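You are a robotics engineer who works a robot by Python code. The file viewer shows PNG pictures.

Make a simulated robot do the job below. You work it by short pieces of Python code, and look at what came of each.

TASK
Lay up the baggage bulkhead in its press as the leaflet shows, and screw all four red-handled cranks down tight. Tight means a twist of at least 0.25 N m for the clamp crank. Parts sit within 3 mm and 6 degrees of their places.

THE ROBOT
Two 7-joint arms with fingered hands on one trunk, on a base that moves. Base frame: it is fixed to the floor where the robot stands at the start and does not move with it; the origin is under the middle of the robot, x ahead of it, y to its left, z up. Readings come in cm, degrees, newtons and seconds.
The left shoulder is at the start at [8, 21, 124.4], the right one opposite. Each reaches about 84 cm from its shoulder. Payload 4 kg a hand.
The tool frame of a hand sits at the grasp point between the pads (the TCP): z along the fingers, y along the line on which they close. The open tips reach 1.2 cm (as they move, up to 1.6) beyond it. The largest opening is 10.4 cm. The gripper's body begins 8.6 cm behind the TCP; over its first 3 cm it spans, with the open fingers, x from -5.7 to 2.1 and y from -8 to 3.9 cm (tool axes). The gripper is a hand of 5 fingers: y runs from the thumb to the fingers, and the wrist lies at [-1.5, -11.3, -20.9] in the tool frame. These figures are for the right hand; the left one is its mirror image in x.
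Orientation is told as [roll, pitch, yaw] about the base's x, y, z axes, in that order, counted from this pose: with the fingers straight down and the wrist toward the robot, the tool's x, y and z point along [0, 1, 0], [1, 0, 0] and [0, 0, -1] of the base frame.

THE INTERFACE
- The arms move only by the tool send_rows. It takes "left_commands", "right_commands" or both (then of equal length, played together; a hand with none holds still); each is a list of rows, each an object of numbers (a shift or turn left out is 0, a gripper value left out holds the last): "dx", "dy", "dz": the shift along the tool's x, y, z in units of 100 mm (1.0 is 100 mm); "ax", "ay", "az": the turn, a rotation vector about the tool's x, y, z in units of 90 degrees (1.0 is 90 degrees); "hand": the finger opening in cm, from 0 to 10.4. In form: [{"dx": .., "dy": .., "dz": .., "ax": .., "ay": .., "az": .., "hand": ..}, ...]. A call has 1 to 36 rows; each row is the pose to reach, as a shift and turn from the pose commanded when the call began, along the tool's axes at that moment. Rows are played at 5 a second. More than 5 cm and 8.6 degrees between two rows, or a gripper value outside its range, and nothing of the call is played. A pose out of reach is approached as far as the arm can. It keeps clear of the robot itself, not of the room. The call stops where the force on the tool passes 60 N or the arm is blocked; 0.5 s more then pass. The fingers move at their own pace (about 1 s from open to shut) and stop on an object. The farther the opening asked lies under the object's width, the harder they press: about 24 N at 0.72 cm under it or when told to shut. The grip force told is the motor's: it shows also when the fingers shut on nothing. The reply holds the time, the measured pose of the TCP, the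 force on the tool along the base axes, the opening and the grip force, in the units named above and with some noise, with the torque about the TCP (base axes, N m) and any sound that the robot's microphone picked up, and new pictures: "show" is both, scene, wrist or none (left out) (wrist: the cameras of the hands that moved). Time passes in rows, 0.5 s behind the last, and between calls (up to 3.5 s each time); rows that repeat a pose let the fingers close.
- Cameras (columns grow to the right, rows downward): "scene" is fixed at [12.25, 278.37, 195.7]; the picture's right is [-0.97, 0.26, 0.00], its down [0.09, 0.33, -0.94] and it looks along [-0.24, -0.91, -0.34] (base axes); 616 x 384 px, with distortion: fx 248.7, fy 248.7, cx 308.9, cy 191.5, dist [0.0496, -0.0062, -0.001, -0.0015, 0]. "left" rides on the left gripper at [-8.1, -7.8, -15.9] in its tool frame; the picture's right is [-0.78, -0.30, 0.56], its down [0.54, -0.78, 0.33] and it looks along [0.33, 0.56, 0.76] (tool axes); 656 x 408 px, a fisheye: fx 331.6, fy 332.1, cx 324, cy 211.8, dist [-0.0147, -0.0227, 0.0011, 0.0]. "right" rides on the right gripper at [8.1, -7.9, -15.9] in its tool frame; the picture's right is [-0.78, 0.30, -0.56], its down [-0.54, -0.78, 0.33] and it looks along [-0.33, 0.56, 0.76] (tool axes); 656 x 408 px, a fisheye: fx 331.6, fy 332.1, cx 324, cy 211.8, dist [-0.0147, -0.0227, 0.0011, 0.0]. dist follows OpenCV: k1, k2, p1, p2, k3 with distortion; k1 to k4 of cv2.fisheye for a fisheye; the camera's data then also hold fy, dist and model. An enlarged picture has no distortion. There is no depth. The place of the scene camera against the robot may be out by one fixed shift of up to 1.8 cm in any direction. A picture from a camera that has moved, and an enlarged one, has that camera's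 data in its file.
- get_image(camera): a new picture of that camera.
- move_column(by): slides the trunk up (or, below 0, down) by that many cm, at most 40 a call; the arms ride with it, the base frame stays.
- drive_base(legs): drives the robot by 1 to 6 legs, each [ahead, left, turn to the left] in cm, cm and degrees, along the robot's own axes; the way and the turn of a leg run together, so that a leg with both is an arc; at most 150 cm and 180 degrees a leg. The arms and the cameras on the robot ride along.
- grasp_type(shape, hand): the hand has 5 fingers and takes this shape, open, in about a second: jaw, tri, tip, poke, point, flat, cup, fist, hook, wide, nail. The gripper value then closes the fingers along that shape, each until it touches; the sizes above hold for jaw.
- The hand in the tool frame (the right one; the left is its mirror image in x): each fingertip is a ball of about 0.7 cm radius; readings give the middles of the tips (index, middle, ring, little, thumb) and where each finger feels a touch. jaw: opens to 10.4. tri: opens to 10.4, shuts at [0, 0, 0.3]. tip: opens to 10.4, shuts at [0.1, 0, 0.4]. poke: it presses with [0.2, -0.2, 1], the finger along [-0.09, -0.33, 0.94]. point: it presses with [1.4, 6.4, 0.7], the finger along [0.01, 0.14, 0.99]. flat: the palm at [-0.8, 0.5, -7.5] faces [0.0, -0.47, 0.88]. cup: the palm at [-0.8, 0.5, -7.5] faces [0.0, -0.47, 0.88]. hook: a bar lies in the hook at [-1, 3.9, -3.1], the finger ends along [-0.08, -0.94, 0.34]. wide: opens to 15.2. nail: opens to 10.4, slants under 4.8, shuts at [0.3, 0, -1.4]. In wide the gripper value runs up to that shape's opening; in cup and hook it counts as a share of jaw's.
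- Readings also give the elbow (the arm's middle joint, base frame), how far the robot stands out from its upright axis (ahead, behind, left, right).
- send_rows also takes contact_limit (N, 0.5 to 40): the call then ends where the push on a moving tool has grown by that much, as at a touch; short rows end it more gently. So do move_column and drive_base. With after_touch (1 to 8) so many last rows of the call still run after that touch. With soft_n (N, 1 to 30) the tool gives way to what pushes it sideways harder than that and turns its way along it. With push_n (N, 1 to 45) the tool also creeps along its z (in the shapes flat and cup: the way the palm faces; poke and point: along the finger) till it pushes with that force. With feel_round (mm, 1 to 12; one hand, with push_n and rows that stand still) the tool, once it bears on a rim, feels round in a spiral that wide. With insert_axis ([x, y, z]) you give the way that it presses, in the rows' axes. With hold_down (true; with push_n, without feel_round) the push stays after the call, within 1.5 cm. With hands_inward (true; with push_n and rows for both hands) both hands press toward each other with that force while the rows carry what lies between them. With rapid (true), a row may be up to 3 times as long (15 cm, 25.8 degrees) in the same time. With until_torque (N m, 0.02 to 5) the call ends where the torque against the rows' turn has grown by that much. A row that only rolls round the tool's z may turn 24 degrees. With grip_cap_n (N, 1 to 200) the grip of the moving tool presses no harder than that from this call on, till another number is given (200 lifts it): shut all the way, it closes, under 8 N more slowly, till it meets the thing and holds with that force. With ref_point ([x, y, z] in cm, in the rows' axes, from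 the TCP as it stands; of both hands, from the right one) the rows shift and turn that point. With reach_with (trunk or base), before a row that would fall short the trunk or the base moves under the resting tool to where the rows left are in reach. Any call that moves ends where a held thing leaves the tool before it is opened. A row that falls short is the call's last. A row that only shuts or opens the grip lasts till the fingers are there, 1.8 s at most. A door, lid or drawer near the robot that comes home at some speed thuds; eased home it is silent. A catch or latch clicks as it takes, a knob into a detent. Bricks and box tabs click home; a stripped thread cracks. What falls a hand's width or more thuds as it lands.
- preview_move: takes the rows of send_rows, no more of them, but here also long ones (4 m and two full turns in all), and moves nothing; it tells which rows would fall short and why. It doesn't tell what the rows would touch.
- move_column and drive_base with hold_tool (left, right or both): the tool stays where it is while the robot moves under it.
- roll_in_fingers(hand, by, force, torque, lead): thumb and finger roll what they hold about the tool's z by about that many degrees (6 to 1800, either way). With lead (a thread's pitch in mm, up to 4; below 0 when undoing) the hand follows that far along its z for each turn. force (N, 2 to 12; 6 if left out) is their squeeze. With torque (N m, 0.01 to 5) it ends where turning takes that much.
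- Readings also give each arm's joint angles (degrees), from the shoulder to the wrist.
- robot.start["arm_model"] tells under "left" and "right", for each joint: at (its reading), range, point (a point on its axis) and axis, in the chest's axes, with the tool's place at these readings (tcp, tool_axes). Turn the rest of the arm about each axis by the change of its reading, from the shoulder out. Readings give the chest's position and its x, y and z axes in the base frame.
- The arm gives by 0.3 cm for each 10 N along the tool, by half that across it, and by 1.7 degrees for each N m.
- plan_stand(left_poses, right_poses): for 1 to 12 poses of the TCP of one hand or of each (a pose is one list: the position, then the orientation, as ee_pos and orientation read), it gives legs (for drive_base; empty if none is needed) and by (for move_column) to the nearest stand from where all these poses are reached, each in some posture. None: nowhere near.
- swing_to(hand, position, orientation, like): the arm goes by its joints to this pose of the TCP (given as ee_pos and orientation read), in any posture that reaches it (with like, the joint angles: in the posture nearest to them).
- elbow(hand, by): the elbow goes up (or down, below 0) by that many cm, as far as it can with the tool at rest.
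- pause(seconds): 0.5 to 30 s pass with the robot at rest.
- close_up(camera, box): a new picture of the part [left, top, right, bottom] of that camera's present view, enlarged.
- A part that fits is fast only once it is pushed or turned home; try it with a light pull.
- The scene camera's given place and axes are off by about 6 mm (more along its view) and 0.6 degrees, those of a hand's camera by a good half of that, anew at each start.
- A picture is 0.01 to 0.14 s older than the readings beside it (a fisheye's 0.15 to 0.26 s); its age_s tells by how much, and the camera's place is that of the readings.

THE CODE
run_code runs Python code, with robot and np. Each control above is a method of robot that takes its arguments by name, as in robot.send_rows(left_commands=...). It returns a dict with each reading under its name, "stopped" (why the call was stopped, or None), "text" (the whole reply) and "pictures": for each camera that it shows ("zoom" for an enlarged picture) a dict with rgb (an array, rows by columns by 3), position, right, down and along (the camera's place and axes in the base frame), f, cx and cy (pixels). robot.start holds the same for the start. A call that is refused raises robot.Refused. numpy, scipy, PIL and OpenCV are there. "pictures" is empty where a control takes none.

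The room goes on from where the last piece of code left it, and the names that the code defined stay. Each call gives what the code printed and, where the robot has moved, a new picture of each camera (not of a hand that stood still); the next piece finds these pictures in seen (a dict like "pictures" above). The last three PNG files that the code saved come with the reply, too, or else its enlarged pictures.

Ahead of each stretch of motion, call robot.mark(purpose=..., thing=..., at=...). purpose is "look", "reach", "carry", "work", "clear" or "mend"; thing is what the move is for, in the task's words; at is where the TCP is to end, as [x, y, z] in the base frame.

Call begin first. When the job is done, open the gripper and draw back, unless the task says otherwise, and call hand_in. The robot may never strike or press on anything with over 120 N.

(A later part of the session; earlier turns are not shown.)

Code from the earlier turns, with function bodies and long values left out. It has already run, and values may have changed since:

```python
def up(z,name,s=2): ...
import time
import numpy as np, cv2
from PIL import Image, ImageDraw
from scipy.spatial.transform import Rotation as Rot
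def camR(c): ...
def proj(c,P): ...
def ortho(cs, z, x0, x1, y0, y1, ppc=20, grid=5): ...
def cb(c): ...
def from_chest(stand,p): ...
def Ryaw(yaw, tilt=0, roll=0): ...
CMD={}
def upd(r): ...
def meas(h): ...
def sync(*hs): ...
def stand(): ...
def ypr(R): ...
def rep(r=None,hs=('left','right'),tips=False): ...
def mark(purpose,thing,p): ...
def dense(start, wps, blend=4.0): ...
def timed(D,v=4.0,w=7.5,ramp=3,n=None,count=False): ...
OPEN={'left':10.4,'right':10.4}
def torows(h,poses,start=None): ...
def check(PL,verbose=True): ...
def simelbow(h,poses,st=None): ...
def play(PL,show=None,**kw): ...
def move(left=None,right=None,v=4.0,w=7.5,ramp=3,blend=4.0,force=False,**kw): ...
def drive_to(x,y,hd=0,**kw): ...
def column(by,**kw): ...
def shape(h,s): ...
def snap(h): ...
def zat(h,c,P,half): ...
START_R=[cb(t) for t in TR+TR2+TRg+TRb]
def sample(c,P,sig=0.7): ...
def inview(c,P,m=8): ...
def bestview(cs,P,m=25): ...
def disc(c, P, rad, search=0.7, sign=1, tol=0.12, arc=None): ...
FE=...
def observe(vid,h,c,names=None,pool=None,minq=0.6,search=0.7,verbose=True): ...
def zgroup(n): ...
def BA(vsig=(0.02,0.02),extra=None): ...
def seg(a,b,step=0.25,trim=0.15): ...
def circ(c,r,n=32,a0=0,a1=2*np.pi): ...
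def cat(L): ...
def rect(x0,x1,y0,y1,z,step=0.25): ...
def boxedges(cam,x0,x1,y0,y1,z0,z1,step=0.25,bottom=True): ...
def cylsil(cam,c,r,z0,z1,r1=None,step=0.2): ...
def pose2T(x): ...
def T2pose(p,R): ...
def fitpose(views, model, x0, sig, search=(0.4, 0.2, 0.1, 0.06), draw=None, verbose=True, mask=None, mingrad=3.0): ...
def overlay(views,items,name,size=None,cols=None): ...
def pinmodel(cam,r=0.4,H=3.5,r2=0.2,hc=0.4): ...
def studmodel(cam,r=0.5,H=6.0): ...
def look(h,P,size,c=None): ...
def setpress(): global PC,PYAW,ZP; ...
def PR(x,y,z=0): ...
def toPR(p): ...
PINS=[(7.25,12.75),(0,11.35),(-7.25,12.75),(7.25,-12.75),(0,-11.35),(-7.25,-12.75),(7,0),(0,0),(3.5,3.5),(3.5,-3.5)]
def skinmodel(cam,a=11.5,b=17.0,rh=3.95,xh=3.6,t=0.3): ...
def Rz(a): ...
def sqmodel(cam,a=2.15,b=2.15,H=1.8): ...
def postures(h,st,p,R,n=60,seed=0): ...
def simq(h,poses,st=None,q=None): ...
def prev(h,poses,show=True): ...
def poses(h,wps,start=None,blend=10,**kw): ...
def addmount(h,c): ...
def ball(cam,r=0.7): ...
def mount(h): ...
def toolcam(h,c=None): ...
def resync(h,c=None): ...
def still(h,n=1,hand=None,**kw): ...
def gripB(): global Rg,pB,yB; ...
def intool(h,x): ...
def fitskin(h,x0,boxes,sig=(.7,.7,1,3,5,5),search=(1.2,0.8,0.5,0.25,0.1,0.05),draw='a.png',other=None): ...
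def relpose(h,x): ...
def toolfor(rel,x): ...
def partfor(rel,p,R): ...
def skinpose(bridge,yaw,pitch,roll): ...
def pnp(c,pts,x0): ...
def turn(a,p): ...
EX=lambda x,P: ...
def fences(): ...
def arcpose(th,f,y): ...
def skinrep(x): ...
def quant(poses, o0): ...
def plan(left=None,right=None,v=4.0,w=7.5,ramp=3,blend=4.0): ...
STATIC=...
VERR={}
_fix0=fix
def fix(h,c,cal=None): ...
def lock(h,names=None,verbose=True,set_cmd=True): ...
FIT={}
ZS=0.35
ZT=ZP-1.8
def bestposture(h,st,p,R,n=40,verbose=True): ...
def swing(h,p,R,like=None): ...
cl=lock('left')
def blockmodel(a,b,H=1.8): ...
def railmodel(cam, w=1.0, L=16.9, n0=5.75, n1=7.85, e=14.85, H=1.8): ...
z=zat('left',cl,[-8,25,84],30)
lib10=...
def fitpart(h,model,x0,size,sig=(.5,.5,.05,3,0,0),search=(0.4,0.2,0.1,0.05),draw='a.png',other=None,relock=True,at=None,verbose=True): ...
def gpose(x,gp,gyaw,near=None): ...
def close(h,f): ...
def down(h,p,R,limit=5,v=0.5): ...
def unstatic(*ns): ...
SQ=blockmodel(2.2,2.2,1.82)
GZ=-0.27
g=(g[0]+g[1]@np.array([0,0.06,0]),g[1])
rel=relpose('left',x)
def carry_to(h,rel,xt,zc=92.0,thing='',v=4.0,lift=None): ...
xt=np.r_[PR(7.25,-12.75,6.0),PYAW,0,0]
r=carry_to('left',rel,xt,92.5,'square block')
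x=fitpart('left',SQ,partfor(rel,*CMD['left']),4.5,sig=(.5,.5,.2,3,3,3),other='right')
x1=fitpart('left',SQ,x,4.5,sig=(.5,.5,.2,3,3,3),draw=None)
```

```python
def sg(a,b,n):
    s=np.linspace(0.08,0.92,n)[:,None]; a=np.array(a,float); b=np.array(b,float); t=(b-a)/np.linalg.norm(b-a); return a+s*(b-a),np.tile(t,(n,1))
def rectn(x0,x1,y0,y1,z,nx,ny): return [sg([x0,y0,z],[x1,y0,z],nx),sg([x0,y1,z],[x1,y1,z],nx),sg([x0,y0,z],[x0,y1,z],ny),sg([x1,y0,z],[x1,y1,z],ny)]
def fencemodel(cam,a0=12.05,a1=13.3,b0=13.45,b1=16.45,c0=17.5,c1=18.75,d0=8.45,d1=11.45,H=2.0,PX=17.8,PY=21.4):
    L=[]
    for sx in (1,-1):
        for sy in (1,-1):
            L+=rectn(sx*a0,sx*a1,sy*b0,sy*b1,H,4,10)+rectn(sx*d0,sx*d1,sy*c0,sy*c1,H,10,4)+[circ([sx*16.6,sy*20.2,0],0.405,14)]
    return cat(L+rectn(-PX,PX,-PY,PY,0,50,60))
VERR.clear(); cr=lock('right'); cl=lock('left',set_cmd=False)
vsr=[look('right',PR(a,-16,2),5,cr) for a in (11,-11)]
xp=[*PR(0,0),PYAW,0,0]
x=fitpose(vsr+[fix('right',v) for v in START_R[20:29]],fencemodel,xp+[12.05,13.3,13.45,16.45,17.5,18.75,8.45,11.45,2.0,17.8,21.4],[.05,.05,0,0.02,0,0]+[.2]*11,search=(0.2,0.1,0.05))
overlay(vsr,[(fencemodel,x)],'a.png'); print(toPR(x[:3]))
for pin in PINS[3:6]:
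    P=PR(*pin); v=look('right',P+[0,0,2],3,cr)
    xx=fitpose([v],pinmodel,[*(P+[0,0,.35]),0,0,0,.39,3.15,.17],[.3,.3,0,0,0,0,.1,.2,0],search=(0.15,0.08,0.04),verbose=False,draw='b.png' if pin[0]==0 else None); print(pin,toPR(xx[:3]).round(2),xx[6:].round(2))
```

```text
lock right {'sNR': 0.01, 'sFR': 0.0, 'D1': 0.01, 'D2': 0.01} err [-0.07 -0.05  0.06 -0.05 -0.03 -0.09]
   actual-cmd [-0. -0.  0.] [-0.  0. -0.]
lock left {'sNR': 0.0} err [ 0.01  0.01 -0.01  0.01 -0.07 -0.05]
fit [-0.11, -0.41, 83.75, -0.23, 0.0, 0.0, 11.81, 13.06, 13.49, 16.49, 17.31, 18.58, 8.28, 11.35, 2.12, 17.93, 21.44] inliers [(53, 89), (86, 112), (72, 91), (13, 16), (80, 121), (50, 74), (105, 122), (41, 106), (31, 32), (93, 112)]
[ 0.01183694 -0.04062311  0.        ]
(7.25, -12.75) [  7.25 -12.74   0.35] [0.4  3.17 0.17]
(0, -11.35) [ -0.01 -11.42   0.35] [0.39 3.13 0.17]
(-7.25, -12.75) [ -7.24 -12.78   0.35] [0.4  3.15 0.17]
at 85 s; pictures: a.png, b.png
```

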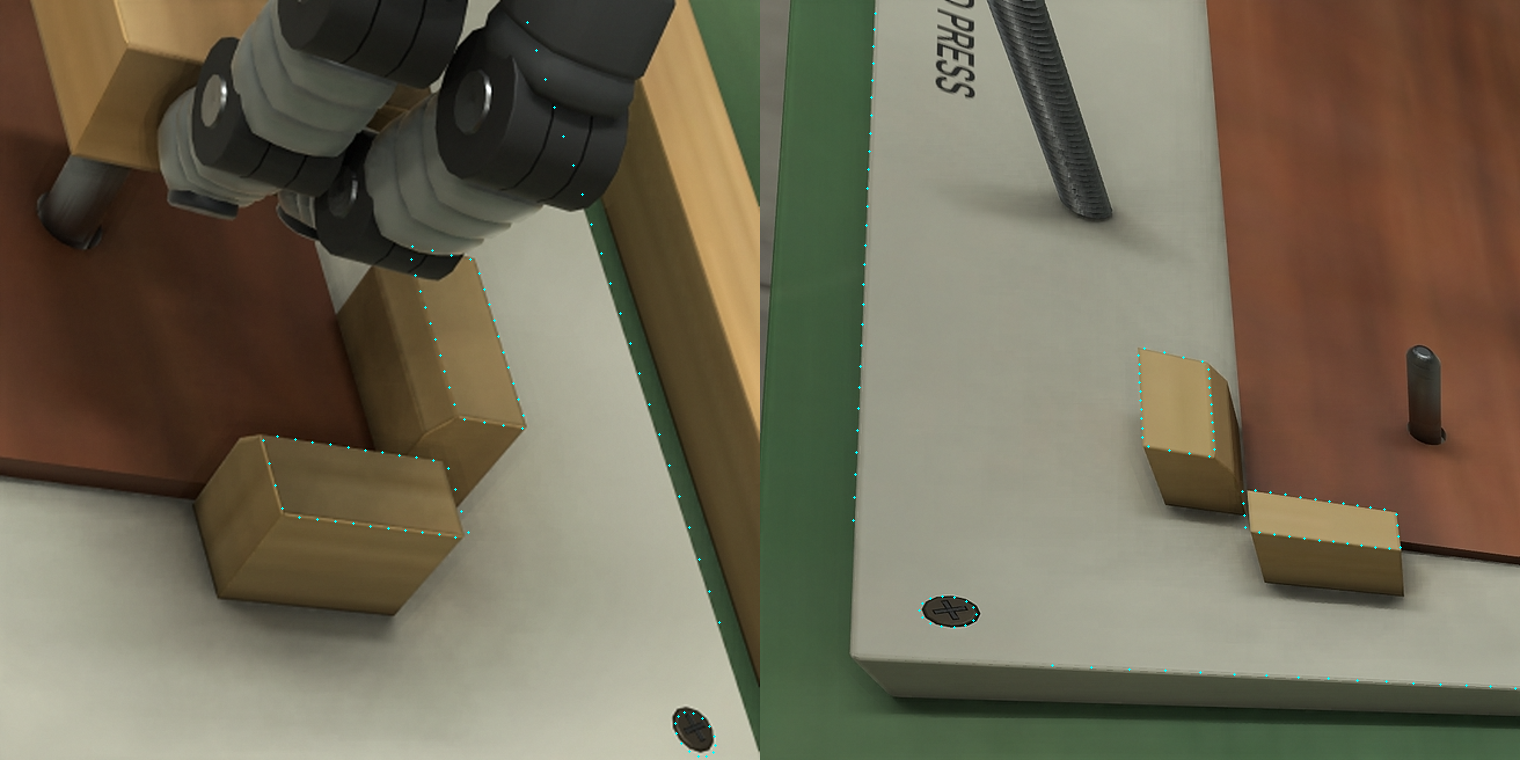

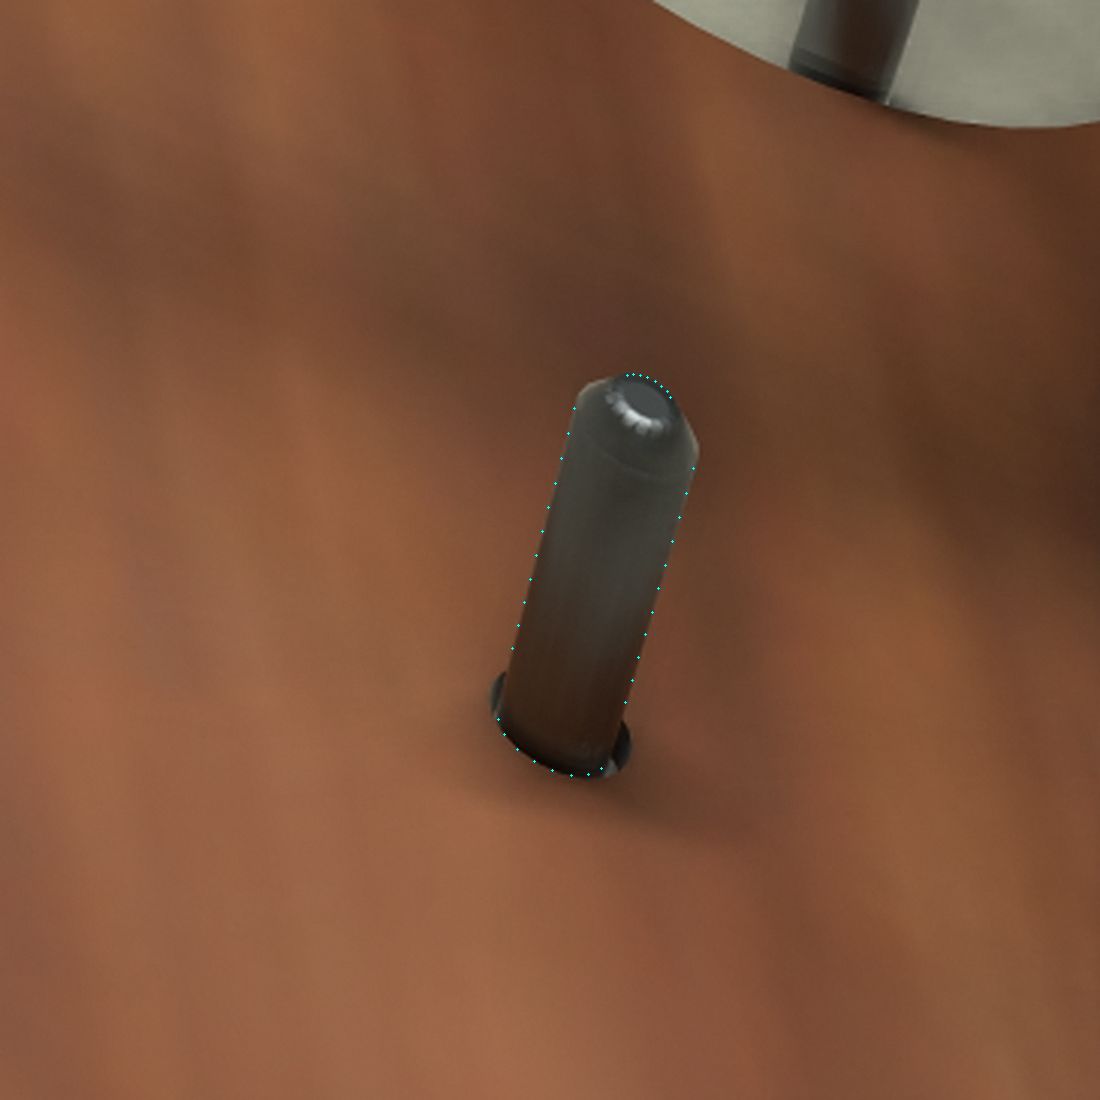

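```python
x=fitpose(vsr,fencemodel,xp+[11.8,13.05,13.5,16.5,17.3,18.55,8.3,11.3,2.1,17.9,21.45],[0,0,0,0,0,0]+[.1]*11,search=(0.1,0.05))
FP=list(x[6:])
lib11=r'''
PINS=[(7.25,12.75),(0,11.4),(-7.25,12.75),(7.25,-12.75),(0,-11.4),(-7.25,-12.75)]; RPINS=[(7.11,0),(0.09,0),(3.6,3.51),(3.6,-3.51)]
STUDS=[(14.25,6.8),(14.25,-6.8),(-14.25,6.8),(-14.25,-6.8)]
LV={'pin':0.5,'rpin':0.5,'stud':(1.0,5.7),'hide':set()}
def worldmodel(camw):
    cam=toPR(camw); a0,a1,b0,b1,c0,c1,d0,d1,H,PX,PY=FP; L=[]
    for sx in (1,-1):
        for sy in (1,-1): L+=rectn(sx*a0,sx*a1,sy*b0,sy*b1,H,4,10)+rectn(sx*d0,sx*d1,sy*c0,sy*c1,H,10,4)
    for ps,top,key in ((PINS,3.5,'pin'),(RPINS,3.2,'rpin')):
        for p in ps:
            if np.hypot(cam[0]-p[0],cam[1]-p[1])<0.15*cam[2]: L.append(circ([*p,top-0.4],0.395,16)); continue
            s,a=cylsil(cam,p,0.395,min(max(LV[key],LV.get(p,0)),top-0.8),top-0.42,step=0.15); L.append(s)
            if np.hypot(cam[0]-p[0],cam[1]-p[1])>0.65*cam[2]: L.append(circ([*p,top],0.17,6,a+np.pi-0.7,a+np.pi+0.95))
            else: L.append(circ([*p,top-0.4],0.395,4,a+np.pi/2,a+np.pi/2+0.6)); L.append(circ([*p,top-0.4],0.395,4,a-np.pi/2-0.45,a-np.pi/2+0.15))
    for p in STUDS:
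        if p in LV['hide']: continue
        L.append(cylsil(cam,p,0.49,max(LV['stud'][0],LV.get(p,0)),LV['stud'][1],step=0.3)[0])
    P,T=cat(L); Rp=Rz(PYAW); P=P@Rp.T+PR(0,0); T=T@Rp.T
    return cat([(P,T)]+[circ(FE[n][0],FE[n][1]+0.005,20) for n in STATIC])
def lock(h,verbose=True,set_cmd=True,draw=None):
    c=snap(h); VERR.pop(h,None); c0=fix(h,c); cw=c0['position'].copy(); P,T=worldmodel(cw)
    uv=proj(c0,P); H,W=c['rgb'].shape[:2]; L=np.linalg.norm(P-cw,axis=1)
    def free(uv):
        m=HANDMASK if h=='right' else HANDMASK*[-1,1]+[648,0]
        return np.array([cv2.pointPolygonTest(m.astype(np.float32),(float(u),float(v)),False)<0 for u,v in uv])
    ok=(uv[:,0]>6)&(uv[:,0]<W-6)&(uv[:,1]>6)&(uv[:,1]<H-6)&(np.hypot(uv[:,0]-324,uv[:,1]-212)<335)&((P-cw)@c0['along']>0)&(L<75)&free(uv)
    left=ok.copy(); vs=[]; wt=1/L
    while left.sum()>8 and len(vs)<6:
        i=np.nonzero(left)[0]; D=np.abs(uv[i][:,None]-uv[i][None]).max(-1)<48; k=(D*wt[i]).sum(1).argmax(); m=uv[i][D[k]]; cen=(m.min(0)+m.max(0))/2
        box=[max(0,cen[0]-56),max(0,cen[1]-56),min(W,cen[0]+56),min(H,cen[1]+56)]
        z=fix(h,cb(robot.close_up(camera=h,box=[int(b) for b in box])['pictures']['zoom'])); own=np.zeros(len(P),bool); own[i[D[k]]]=True; z['own']=own; vs.append(z); left&=~own
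    e=np.zeros(6); inl=None
    if vs:
        model=lambda cam:(P-cw,T)
        x=fitpose(vs,model,[*cw,0,0,0],[.09,.09,.09,.06,.06,.06],search=(0.3,0.15,0.07),verbose=False,mask=lambda v,PP:v['own'],draw=draw); inl=FIT['inl']
        q,Q=pose2T(x); M=camR(c0); M2=M@Q; p2=cw+Q.T@(cw-q)
        e=np.r_[np.degrees(Rot.from_matrix(M@M2.T).as_rotvec()),M@(p2-cw)]
    VERR[h]=(np.array(c['position']),e)
    if verbose: print('lock',h,inl,'err',e.round(2))
    c2=_fix0(h,c,e); c2.pop('raw'); p,R=toolcam(h,c2)
    if set_cmd:
        if verbose and h in CMD: print('   actual-cmd',(p-CMD[h][0]).round(2),np.degrees(Rot.from_matrix(R@CMD[h][1].T).as_rotvec()).round(2))
        CMD[h]=(p,R)
    return c
HANDMASK=np.array([[305,215],[345,150],[420,135],[460,150],[580,250],[660,255],[660,410],[470,410],[440,340],[360,372],[280,360],[275,305],[335,290],[350,255],[320,245]],float)
'''
open('lib.py','a').write(lib11); exec(lib11)
t=time.time(); cr=lock('right',draw='b.png'); cl=lock('left',draw='c.png'); print(time.time()-t)
x=fitpart('left',SQ,x1,4.5,sig=(.5,.5,.2,3,3,3),other='right'); print(toPR(x[:3]).round(2))
```

```text
fit [-0.12, -0.37, 83.75, -0.17, 0.0, 0.0, 11.82, 13.08, 13.48, 16.51, 17.34, 18.58, 8.29, 11.28, 2.09, 17.93, 21.51] inliers [(56, 91), (102, 112)]
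lock right [(68, 129), (76, 95), (54, 61), (49, 70), (20, 20), (20, 20)] err [-0.09 -0.01  0.07 -0.08 -0.05 -0.09]
   actual-cmd [-0.01  0.01 -0.01] [-0.02 -0.03 -0.03]
lock left [(58, 73), (41, 42), (39, 42), (34, 38), (2, 42), (20, 20)] err [-0.1   0.04  0.05  0.1  -0.19  0.03]
   actual-cmd [-0.1  -0.09 -0.08] [ 0.12 -0.04  0.01]
20.145555019378662
fit [7.24, -13.3, 89.7, -0.46, -1.53, 0.11] inliers [(122, 183), (80, 183)]
[  7.4  -12.9    5.94]
at 85 s; pictures: b.png, c.png, a.png
```

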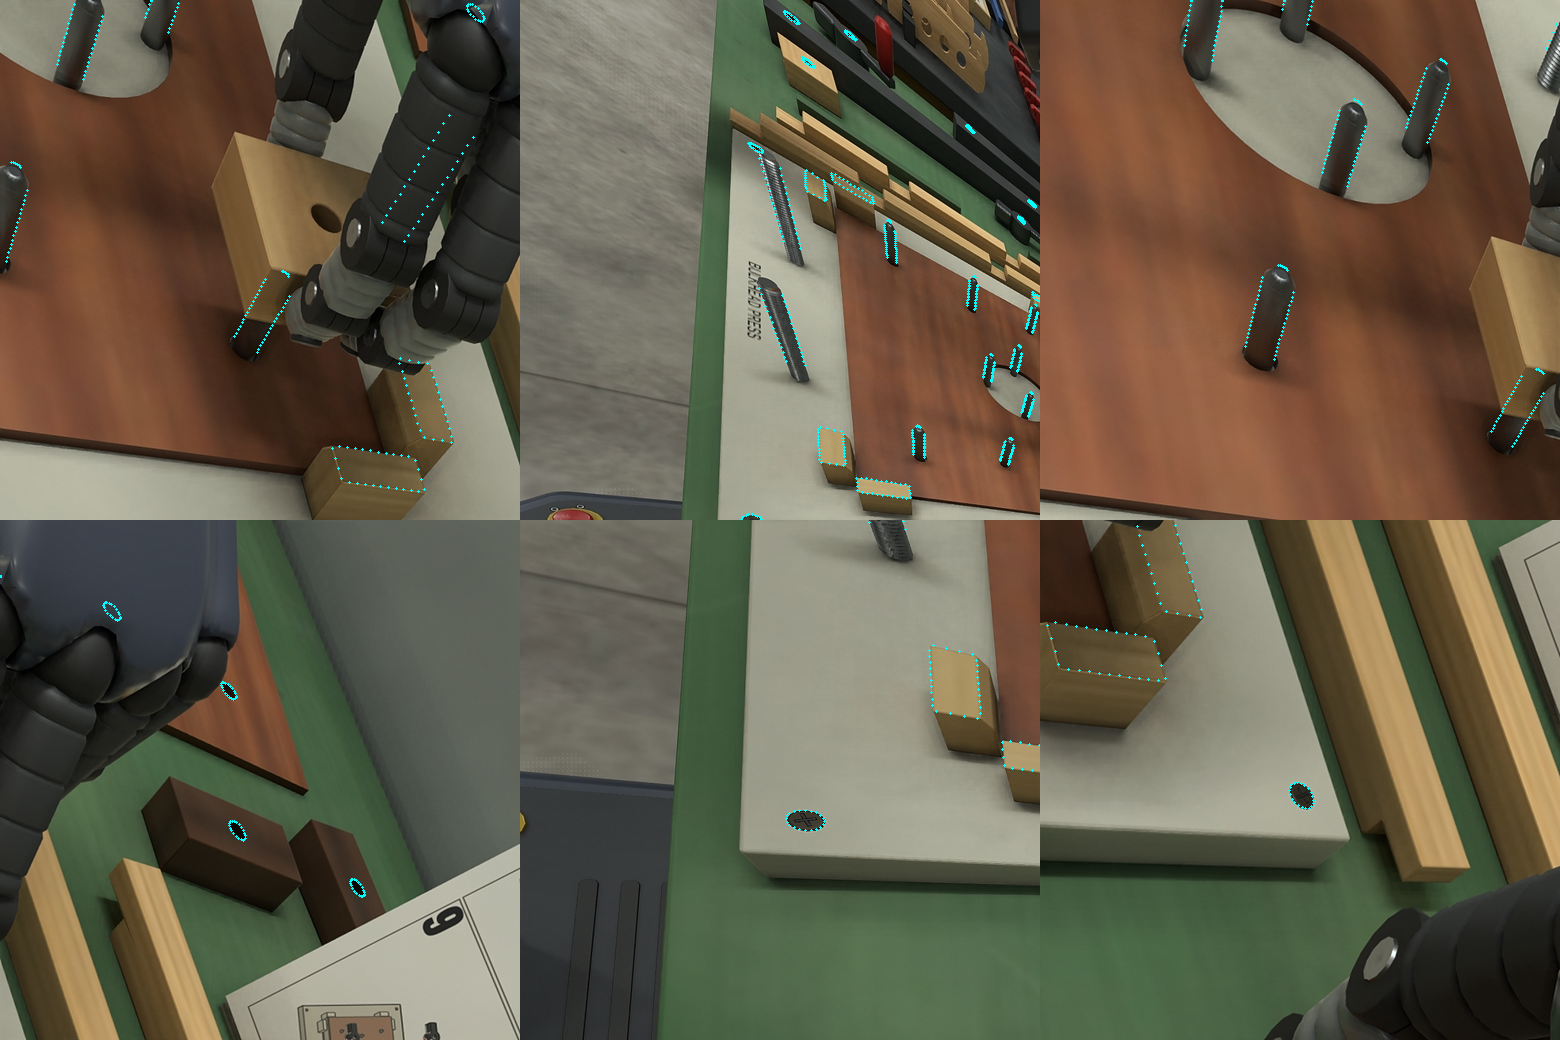

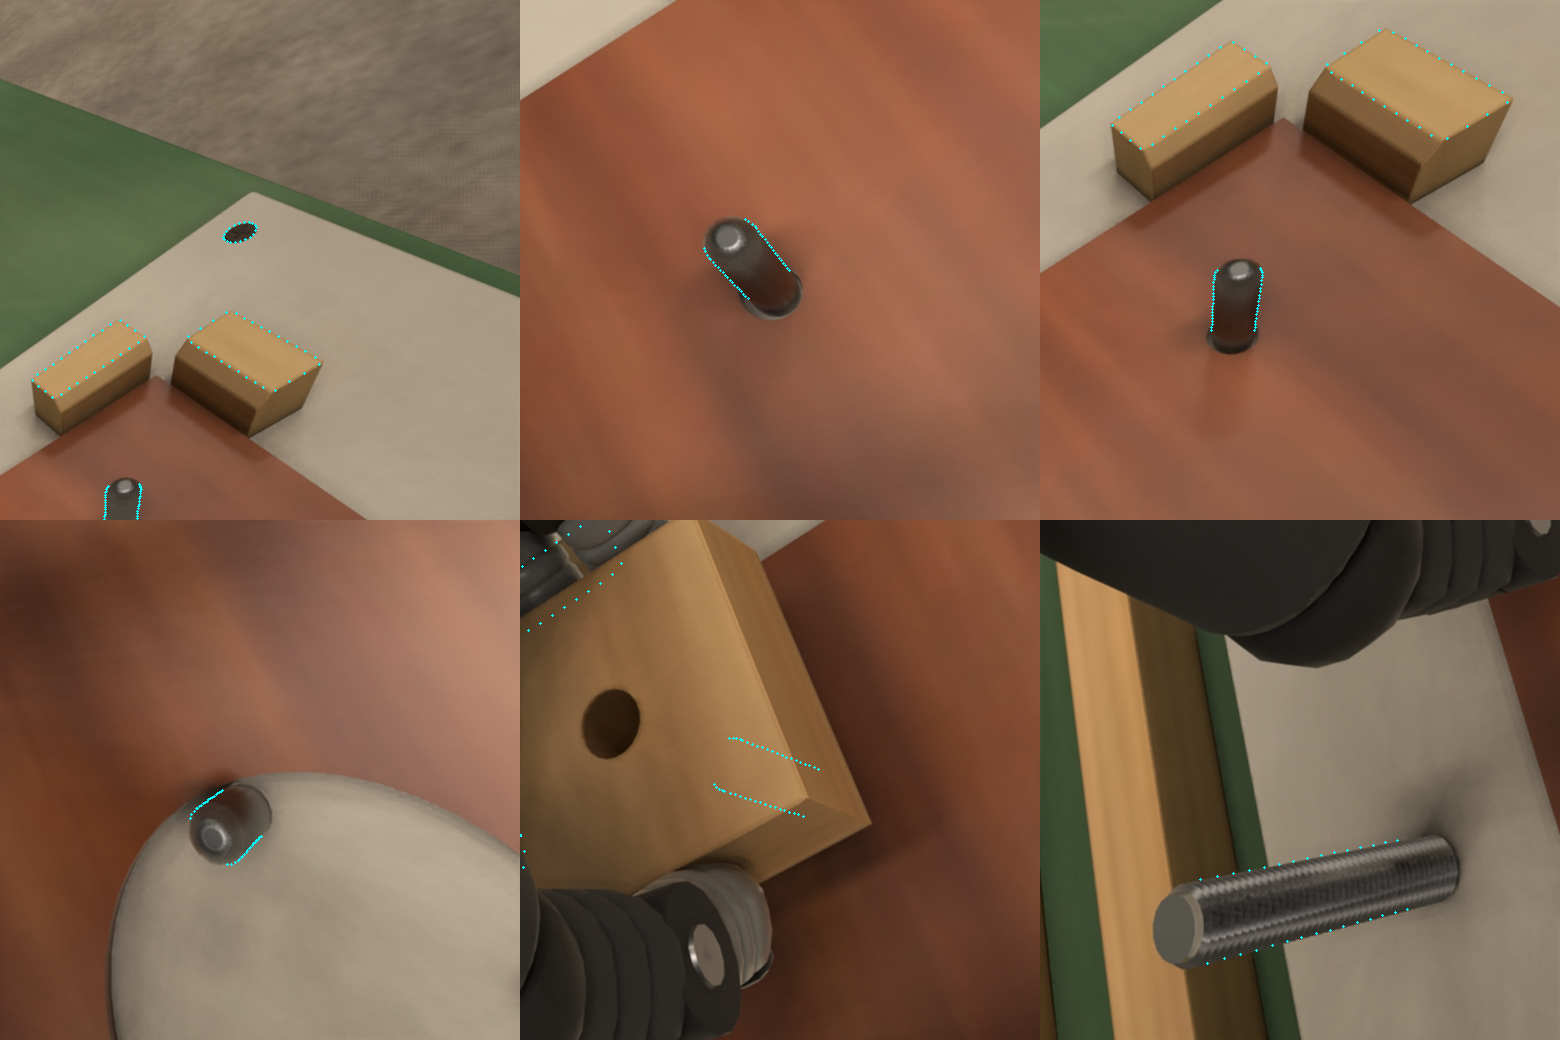

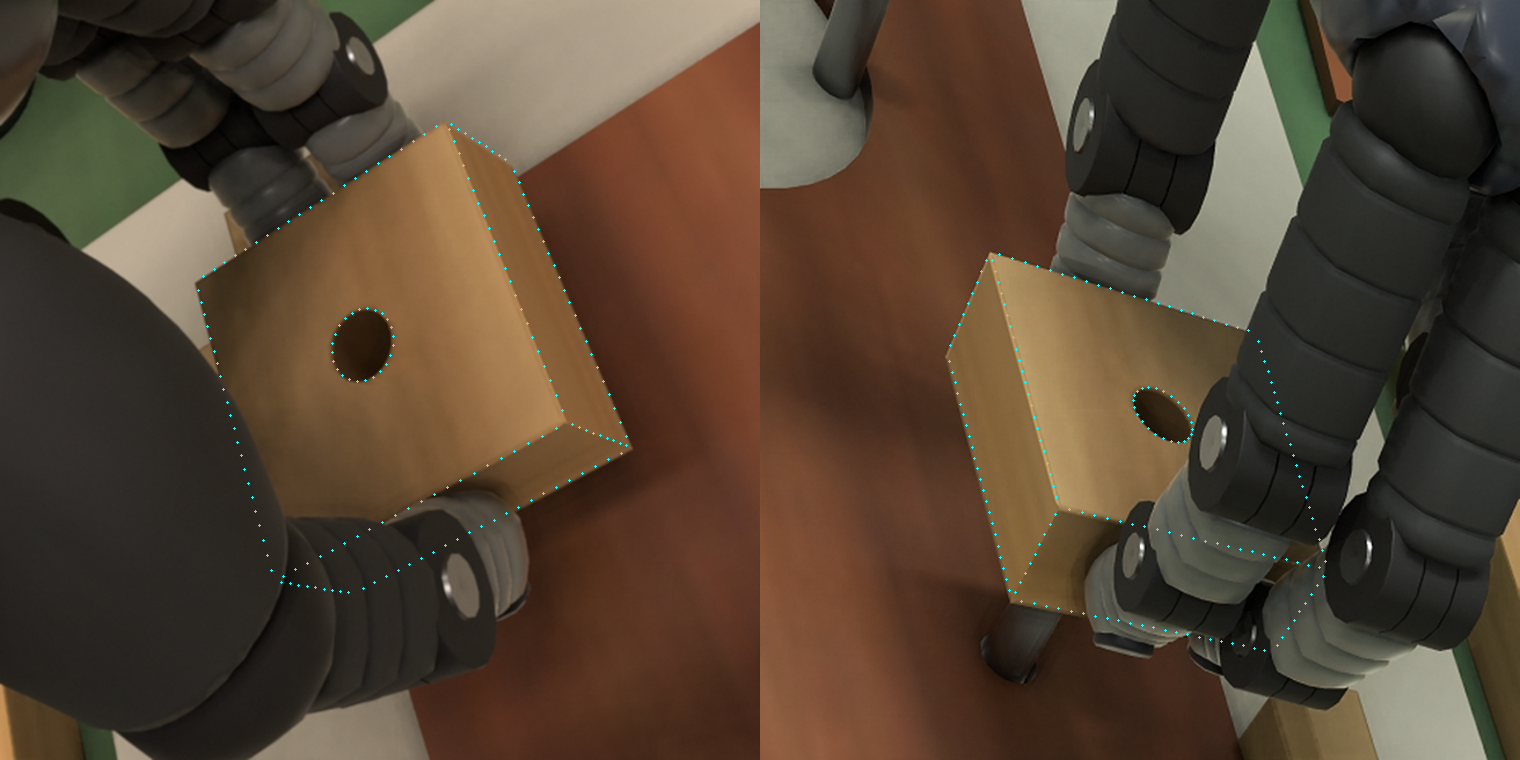

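```python
_lock1=lock
def lock(h,verbose=True,set_cmd=True,draw=None,again=False):
    c=snap(h)
    if not again and not draw and h in VERR and np.allclose(VERR[h][0],c['position'],atol=1e-6):
        if set_cmd: c2=_fix0(h,c,VERR[h][1]); c2.pop('raw'); CMD[h]=toolcam(h,c2)
        return c
    return _lock1(h,verbose,set_cmd,draw)
def insert(h,x,xt,over=0.35,limit=5,align=0.4,v=0.5,thing=''):
    rel=relpose(h,x); xa=np.array(xt,float); xa[2]=x[2]-align; xb=np.array(xt,float); xb[2]-=over
    mark('carry',thing,toolfor(rel,xt)[0])
    r=move(**{h:[toolfor(rel,xa),toolfor(rel,xb)]},v=v,w=1.5,ramp=0,blend=0.15,contact_limit=limit)
    return r,rel
ZF=ZS+1.82
xt=np.r_[PR(7.25,-12.75,ZF),PYAW,0,0]
r,rel=insert('left',x,xt,thing='square block')
x=fitpart('left',SQ,partfor(rel,*CMD['left']),4.5,sig=(.5,.5,.3,3,3,3),other='right'); print(toPR(x[:3]).round(2))
```

```text
STOPPED: stopped in row 9 (left hand): the force on the tool changed by as much as was asked; the commanded pose now lies on the row's line, as far along as the tool got
  > left_touch: [[-0.94, 2.06, 0.46], [0.88, 2.09, 0.36], -, -, [0.01, -2.29, 0.28]]
  > left joints allow a turn about the tool's z of: [30.0, -160.0]
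  > stopped in row 9 (left hand): the force on the tool changed by as much as was asked; the commanded pose now lies on the row's line, as far along as the tool got
t 87.2 stand [-44.64  -3.17  -0.1  125.2 ]
left p [  7.16 -13.1   85.63] ypr [-89.5   0.6  -1.1] | meas-cmd [0. 0. 0.] [0. 0. 0.]
    F [-0.7 -1.1  0.9] T [-0.07 -0.01  0.02] open 3.8 grip 10.1 tri elbow [-13.  19. 107.] q [  0.  54. -59.  50.  75. -64. -57.]
fit [7.15, -13.07, 86.06, 0.21, -0.29, -0.23] inliers [(126, 183), (119, 183)]
[  7.31 -12.67   2.31]
at 87 s; pictures: scene, left, a.png
```

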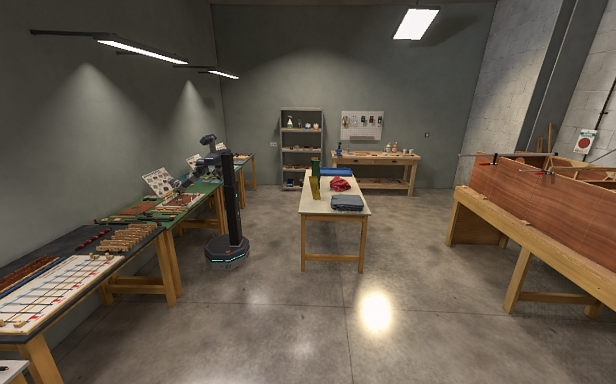

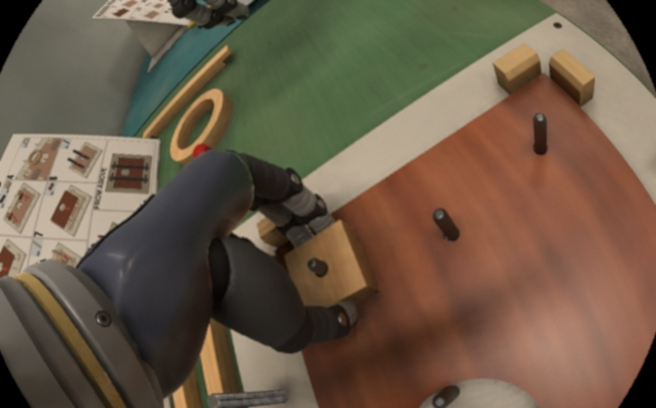

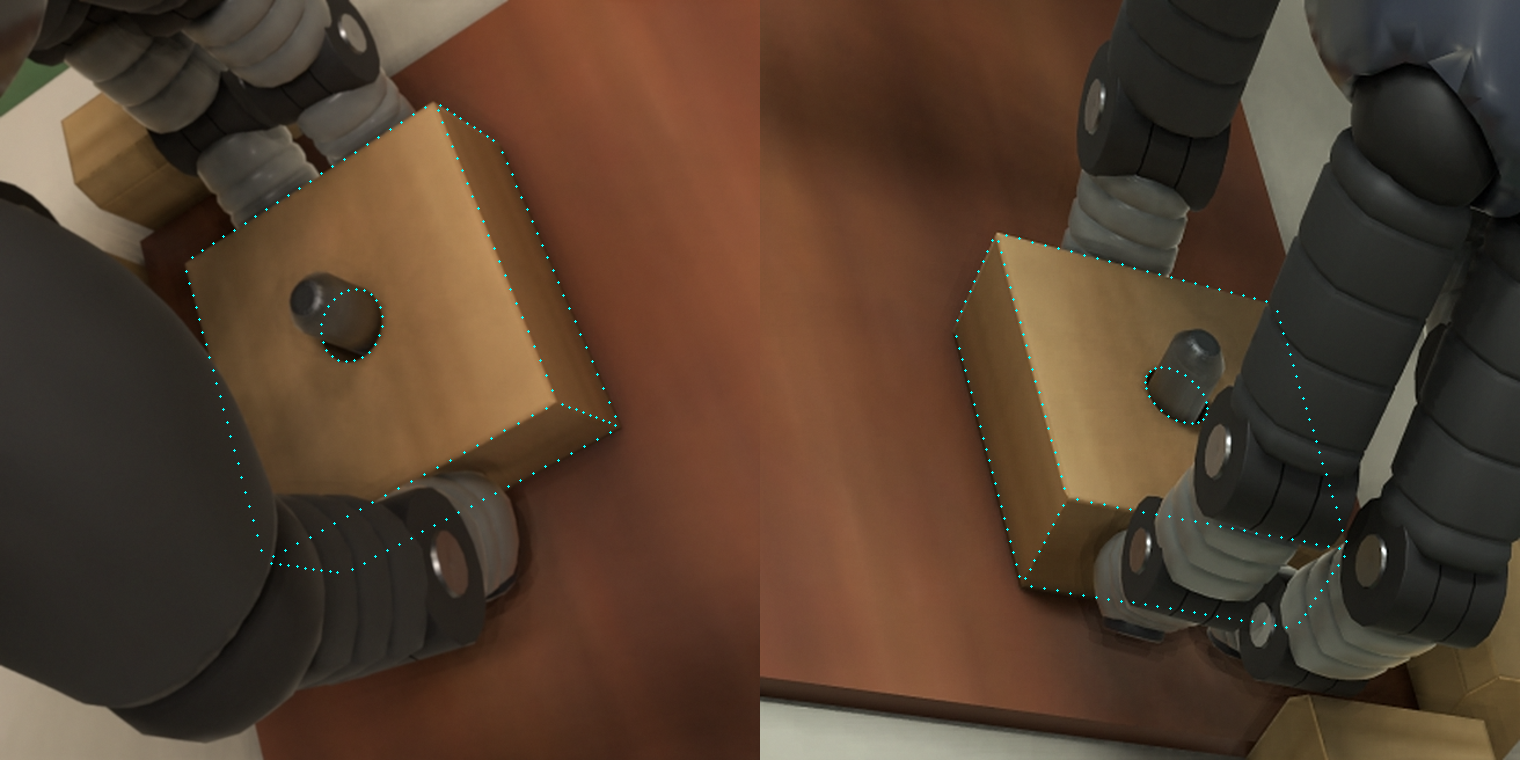

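```python
def release(h,o,lift,thing=''):
    p0,Rc=CMD[h]; mark('clear',thing,p0+[0,0,lift])
    PL={h:[(p0,Rc,o)]}; r=play(PL); return r
def release_go(h,o,lift,wps,thing='',nxt='',v=4.0,blend=3.0,purpose='reach',**kw):
    p0,Rc=CMD[h]; mark('clear',thing,p0+[0,0,lift])
    r=play({h:[(p0,Rc,o),(p0+[0,0,0.5],Rc,o),(p0+[0,0,1.5],Rc,o),(p0+[0,0,lift],Rc,o)]})
    if r['stopped']: rep(r,(h,),True); raise RuntimeError('stopped')
    if wps:
        mark(purpose,nxt,wps[-1][0]); r=move(**{h:wps},v=v,blend=blend,**kw)
    return r
PLACED={}
LV[(7.25,-12.75)]=2.4; ZF=2.25
xs=np.array([-12.7,42.41,83.84,5.08,0,0]); unstatic('S1'); GZ=-0.22
g=gpose(xs,(0,0,GZ),-90); p0,Rc=CMD['left']
r=release_go('left',4.9,3.0,[(np.r_[p0[:2],92],Rc),(np.r_[g[0][:2],92],g[1],5.6),(g[0]+[0,0,2.4],g[1],5.6)],'square block','square block',blend=4)
PLACED['S2']=fitpart('right',SQ,xt+[0,0,.08,0,0,0],4.5,sig=(.3,.3,.2,3,0,0),draw='b.png'); print(toPR(PLACED['S2'][:3]).round(2))
x=fitpart('left',SQ,xs,4.5); assert FIT['frac']>0.55
g=gpose(x,(0,0,GZ),-90); g=(g[0]+g[1]@np.array([0,0.15,0]),g[1])
r=down('left',*g); assert not r['stopped']
r=close('left',10)
x=fitpart('left',SQ,x,4.5,sig=(.5,.5,.1,3,2,2)); rel=relpose('left',x); print(rel[0].round(2),ypr(rel[1]))
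```

```text
> left joints allow a turn about the tool's z of: [90.0, -210.0]
t 94.3 stand [-44.64  -3.17  -0.1  125.13]
left p [-12.58  42.49  86.05] ypr [-85.3  -0.   -0.2] | meas-cmd [0.12 0.08 0.03] [-0.   0.2 -0.4]
    F [-0.5 -0.3 -0.4] T [ 0.02  0.03 -0.01] open 5.48 grip 0.1 tri elbow [-39.  41. 106.] q [  92.   52.  -74.   68.   84. -103. -110.]
fit [7.08, -13.08, 86.06, 5.19, 0.0, 0.0] inliers [(172, 183)]
[  7.24 -12.68   2.3 ]
fit [-12.72, 42.44, 83.87, 5.11, 0.0, 0.0] inliers [(161, 183)]
  > left_touch: [-, -, -, -, [0.1, -4.61, -0.77]]
  > left joints allow a turn about the tool's z of: [90.0, -210.0]
t 95.8 stand [-44.64  -3.17  -0.1  125.14]
left p [-12.51  42.33  83.49] ypr [-84.7   0.1  -0.4] | meas-cmd [ 0.2   0.04 -0.16] [-0.1  0.4  0.2]
    F [ 0.4 -1.   0.9] T [0.06 0.03 0.01] open 5.47 grip 0.0 tri elbow [-39.  40. 105.] q [  91.   50.  -74.   65.   82. -101. -112.]
  > left_mean force: [-0.05, -0.17, -0.14]
  > left_touch: [[-0.96, 2.08, 0.42], [0.73, 2.14, 0.4], -, -, [0.0, -2.29, 0.33]]
  > right_mean force: [-0.03, 0.24, 0.04]
  > left joints allow a turn about the tool's z of: [90.0, -210.0]
t 97.2 stand [-44.64  -3.17  -0.1  125.13]
left p [-12.5   42.39  83.48] ypr [-84.7  -0.   -0.3] | meas-cmd [ 0.21  0.1  -0.17] [-0.   0.3  0.2]
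    F [0.4 0.1 0.4] T [-0.02 -0.02  0.01] open 3.68 grip 10.5 tri elbow [-39.  40. 106.] q [  91.   50.  -74.   65.   82. -101. -112.]
    tips [[-0.88, 2.58, 0.3], [0.81, 2.61, 0.37], [2.55, -0.71, -6.0], [3.61, -0.86, -6.73], [0.02, -2.76, 0.26]]
fit [-12.7, 42.43, 83.91, 6.21, -0.51, 0.35] inliers [(133, 183)]
[ 0.01 -0.22 -0.32] [-90.94   0.48  -0.75]
at 97 s; pictures: scene, left, b.png, a.png
```

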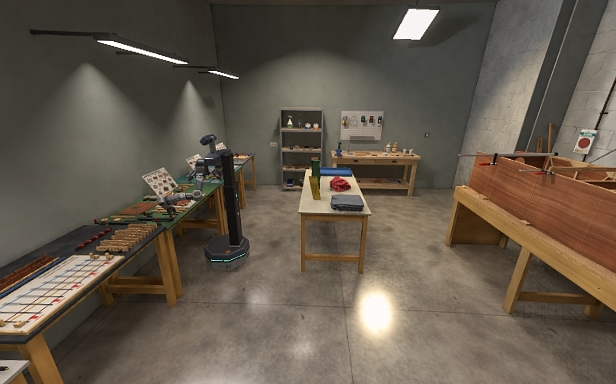

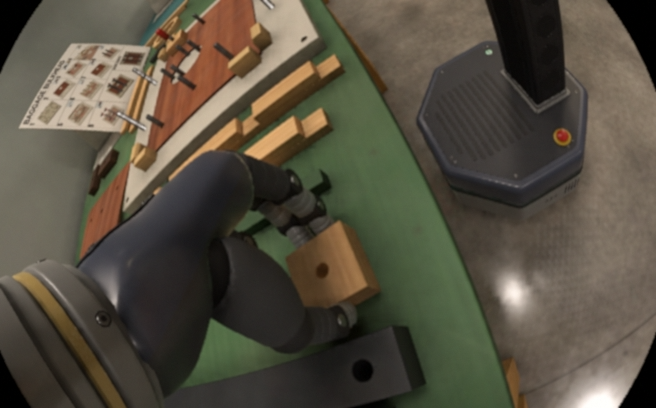

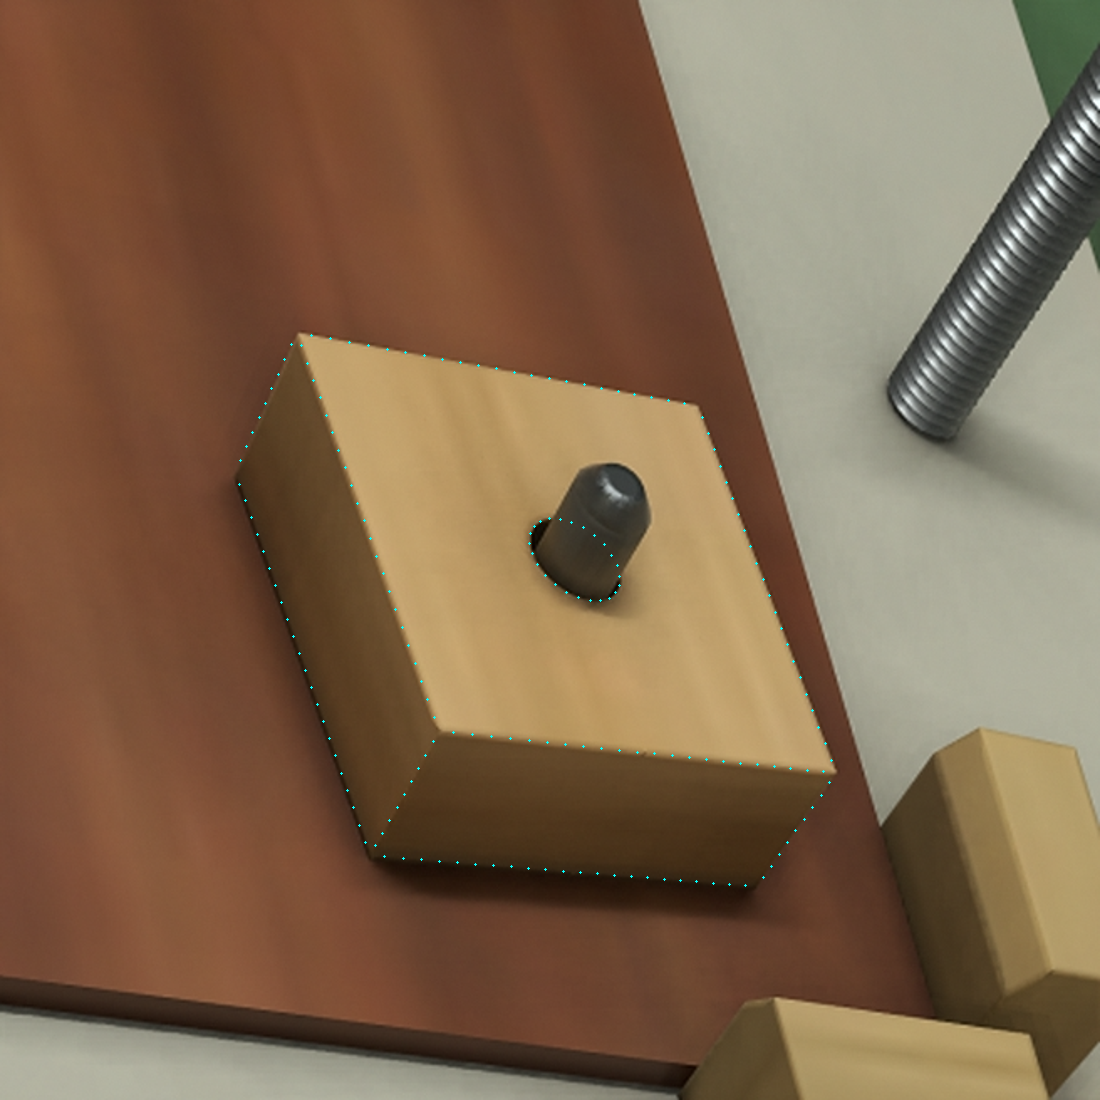

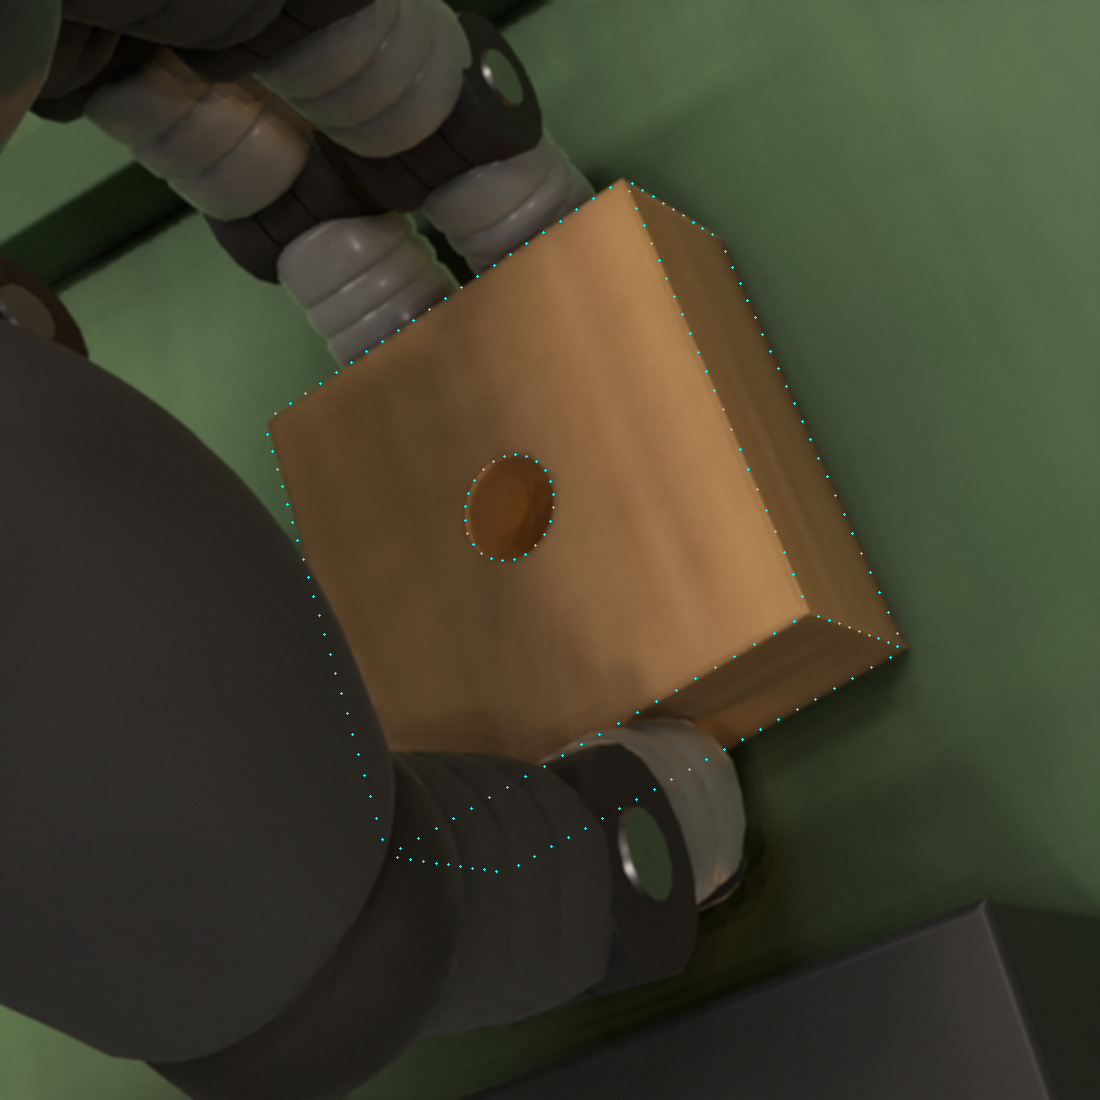

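```python
import os
s=open('lib.py').read()
import dis
print([f for f in os.listdir('.') if not f.endswith('.png')])
print({k:(np.round(v[0],2).tolist(),v[1]) for k,v in FE.items()}); print(STATIC,LV,PLACED)
rep()
for h in ('left','right'): Image.fromarray(snap(h)['rgb']).resize((1312,816)).save(h+'.png')
```

```text
['now.json', '.link', '.new', '.mark', '.shown', 'lib.py', 'printed.txt', 'pics']
{'sNL': ([-16.63, 19.86, 83.75], 0.4), 'sFL': ([16.51, 19.74, 83.75], 0.4), 'sNR': ([-16.76, -20.5, 83.75], 0.4), 'sFR': ([16.4, -20.59, 83.75], 0.4), 'A_NL': ([26.85, 36.44, 83.64], 0.47), 'A_ML': ([34.06, 34.75, 83.54], 0.47), 'A_FL': ([41.35, 35.73, 83.59], 0.47), 'A_NR': ([25.64, 11.06, 82.55], 0.47), 'A_MR': ([32.92, 12.03, 82.6], 0.47), 'A_FR': ([40.07, 10.33, 82.54], 0.47), 'S1': ([-12.7, 42.41, 83.84], 0.47), 'S2': ([0.98, 41.3, 83.84], 0.47), 'S3': ([34.57, 51.61, 83.84], 0.47), 'S4': ([45.59, 52.63, 83.84], 0.47), 'D1': ([34.11, -0.91, 83.84], 0.47), 'D2': ([42.08, -1.84, 83.84], 0.47), 'K1': ([-8.3, 57.99, 83.96], 0.52), 'K2': ([11.67, 41.69, 83.96], 0.52), 'K3': ([42.97, 59.49, 83.96], 0.52), 'K4': ([19.28, -29.23, 83.96], 0.52), 'B1n': ([-13.76, 48.59, 84.36], 0.58), 'B1f': ([14.77, 48.95, 84.36], 0.58), 'B2n': ([6.21, 58.21, 84.36], 0.58), 'B2f': ([34.71, 58.09, 84.36], 0.58), 'B_FL': ([4.03, -33.03, 82.29], 0.47), 'B_ML': ([-3.21, -34.33, 82.29], 0.47), 'B_NL': ([-10.34, -32.86, 82.36], 0.47), 'B_FR': ([3.86, -58.5, 82.29], 0.47), 'B_MR': ([-3.39, -57.1, 82.29], 0.47), 'B_NR': ([-10.64, -58.4, 82.29], 0.47)}
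['sNL', 'sFL', 'sNR', 'sFR', 'A_NR', 'A_MR', 'A_FR', 'A_NL', 'A_ML', 'A_FL', 'S3', 'S4', 'D1', 'D2', 'K1', 'K2', 'K3', 'K4', 'B1n', 'B1f', 'B2n', 'B2f'] {'pin': 0.5, 'rpin': 0.5, 'stud': (1.0, 5.7), 'hide': set(), (7.25, -12.75): 2.4} {'S2': array([  7.08374835, -13.07998622,  86.0557715 ,   5.19154672,   0.        ,   0.        ])}
t 97.2 stand [-44.64  -3.17  -0.1  125.13]
left p [-12.5   42.39  83.48] ypr [-84.7  -0.   -0.3] | meas-cmd [ 0.16  0.18 -0.11] [0.1 0.1 0. ]
    F [0.4 0.1 0.4] T [-0.02 -0.02  0.01] open 3.68 grip 10.5 tri elbow [-39.  40. 106.] q [  91.   50.  -74.   65.   82. -101. -112.]
right p [  1.95 -35.94  93.98] ypr [49.9 -0.   0.1] | meas-cmd [ 0.03  0.04 -0.01] [ 0.  -0.1  0.1]
    F [0.5 0.1 0.2] T [ 0.02 -0.03  0.02] open 5.25 grip 0.0 tri elbow [-31. -42. 101.] q [ 66.  40. -49.  88.  64. -93. -53.]
at 97 s; pictures: left.png, right.png
```

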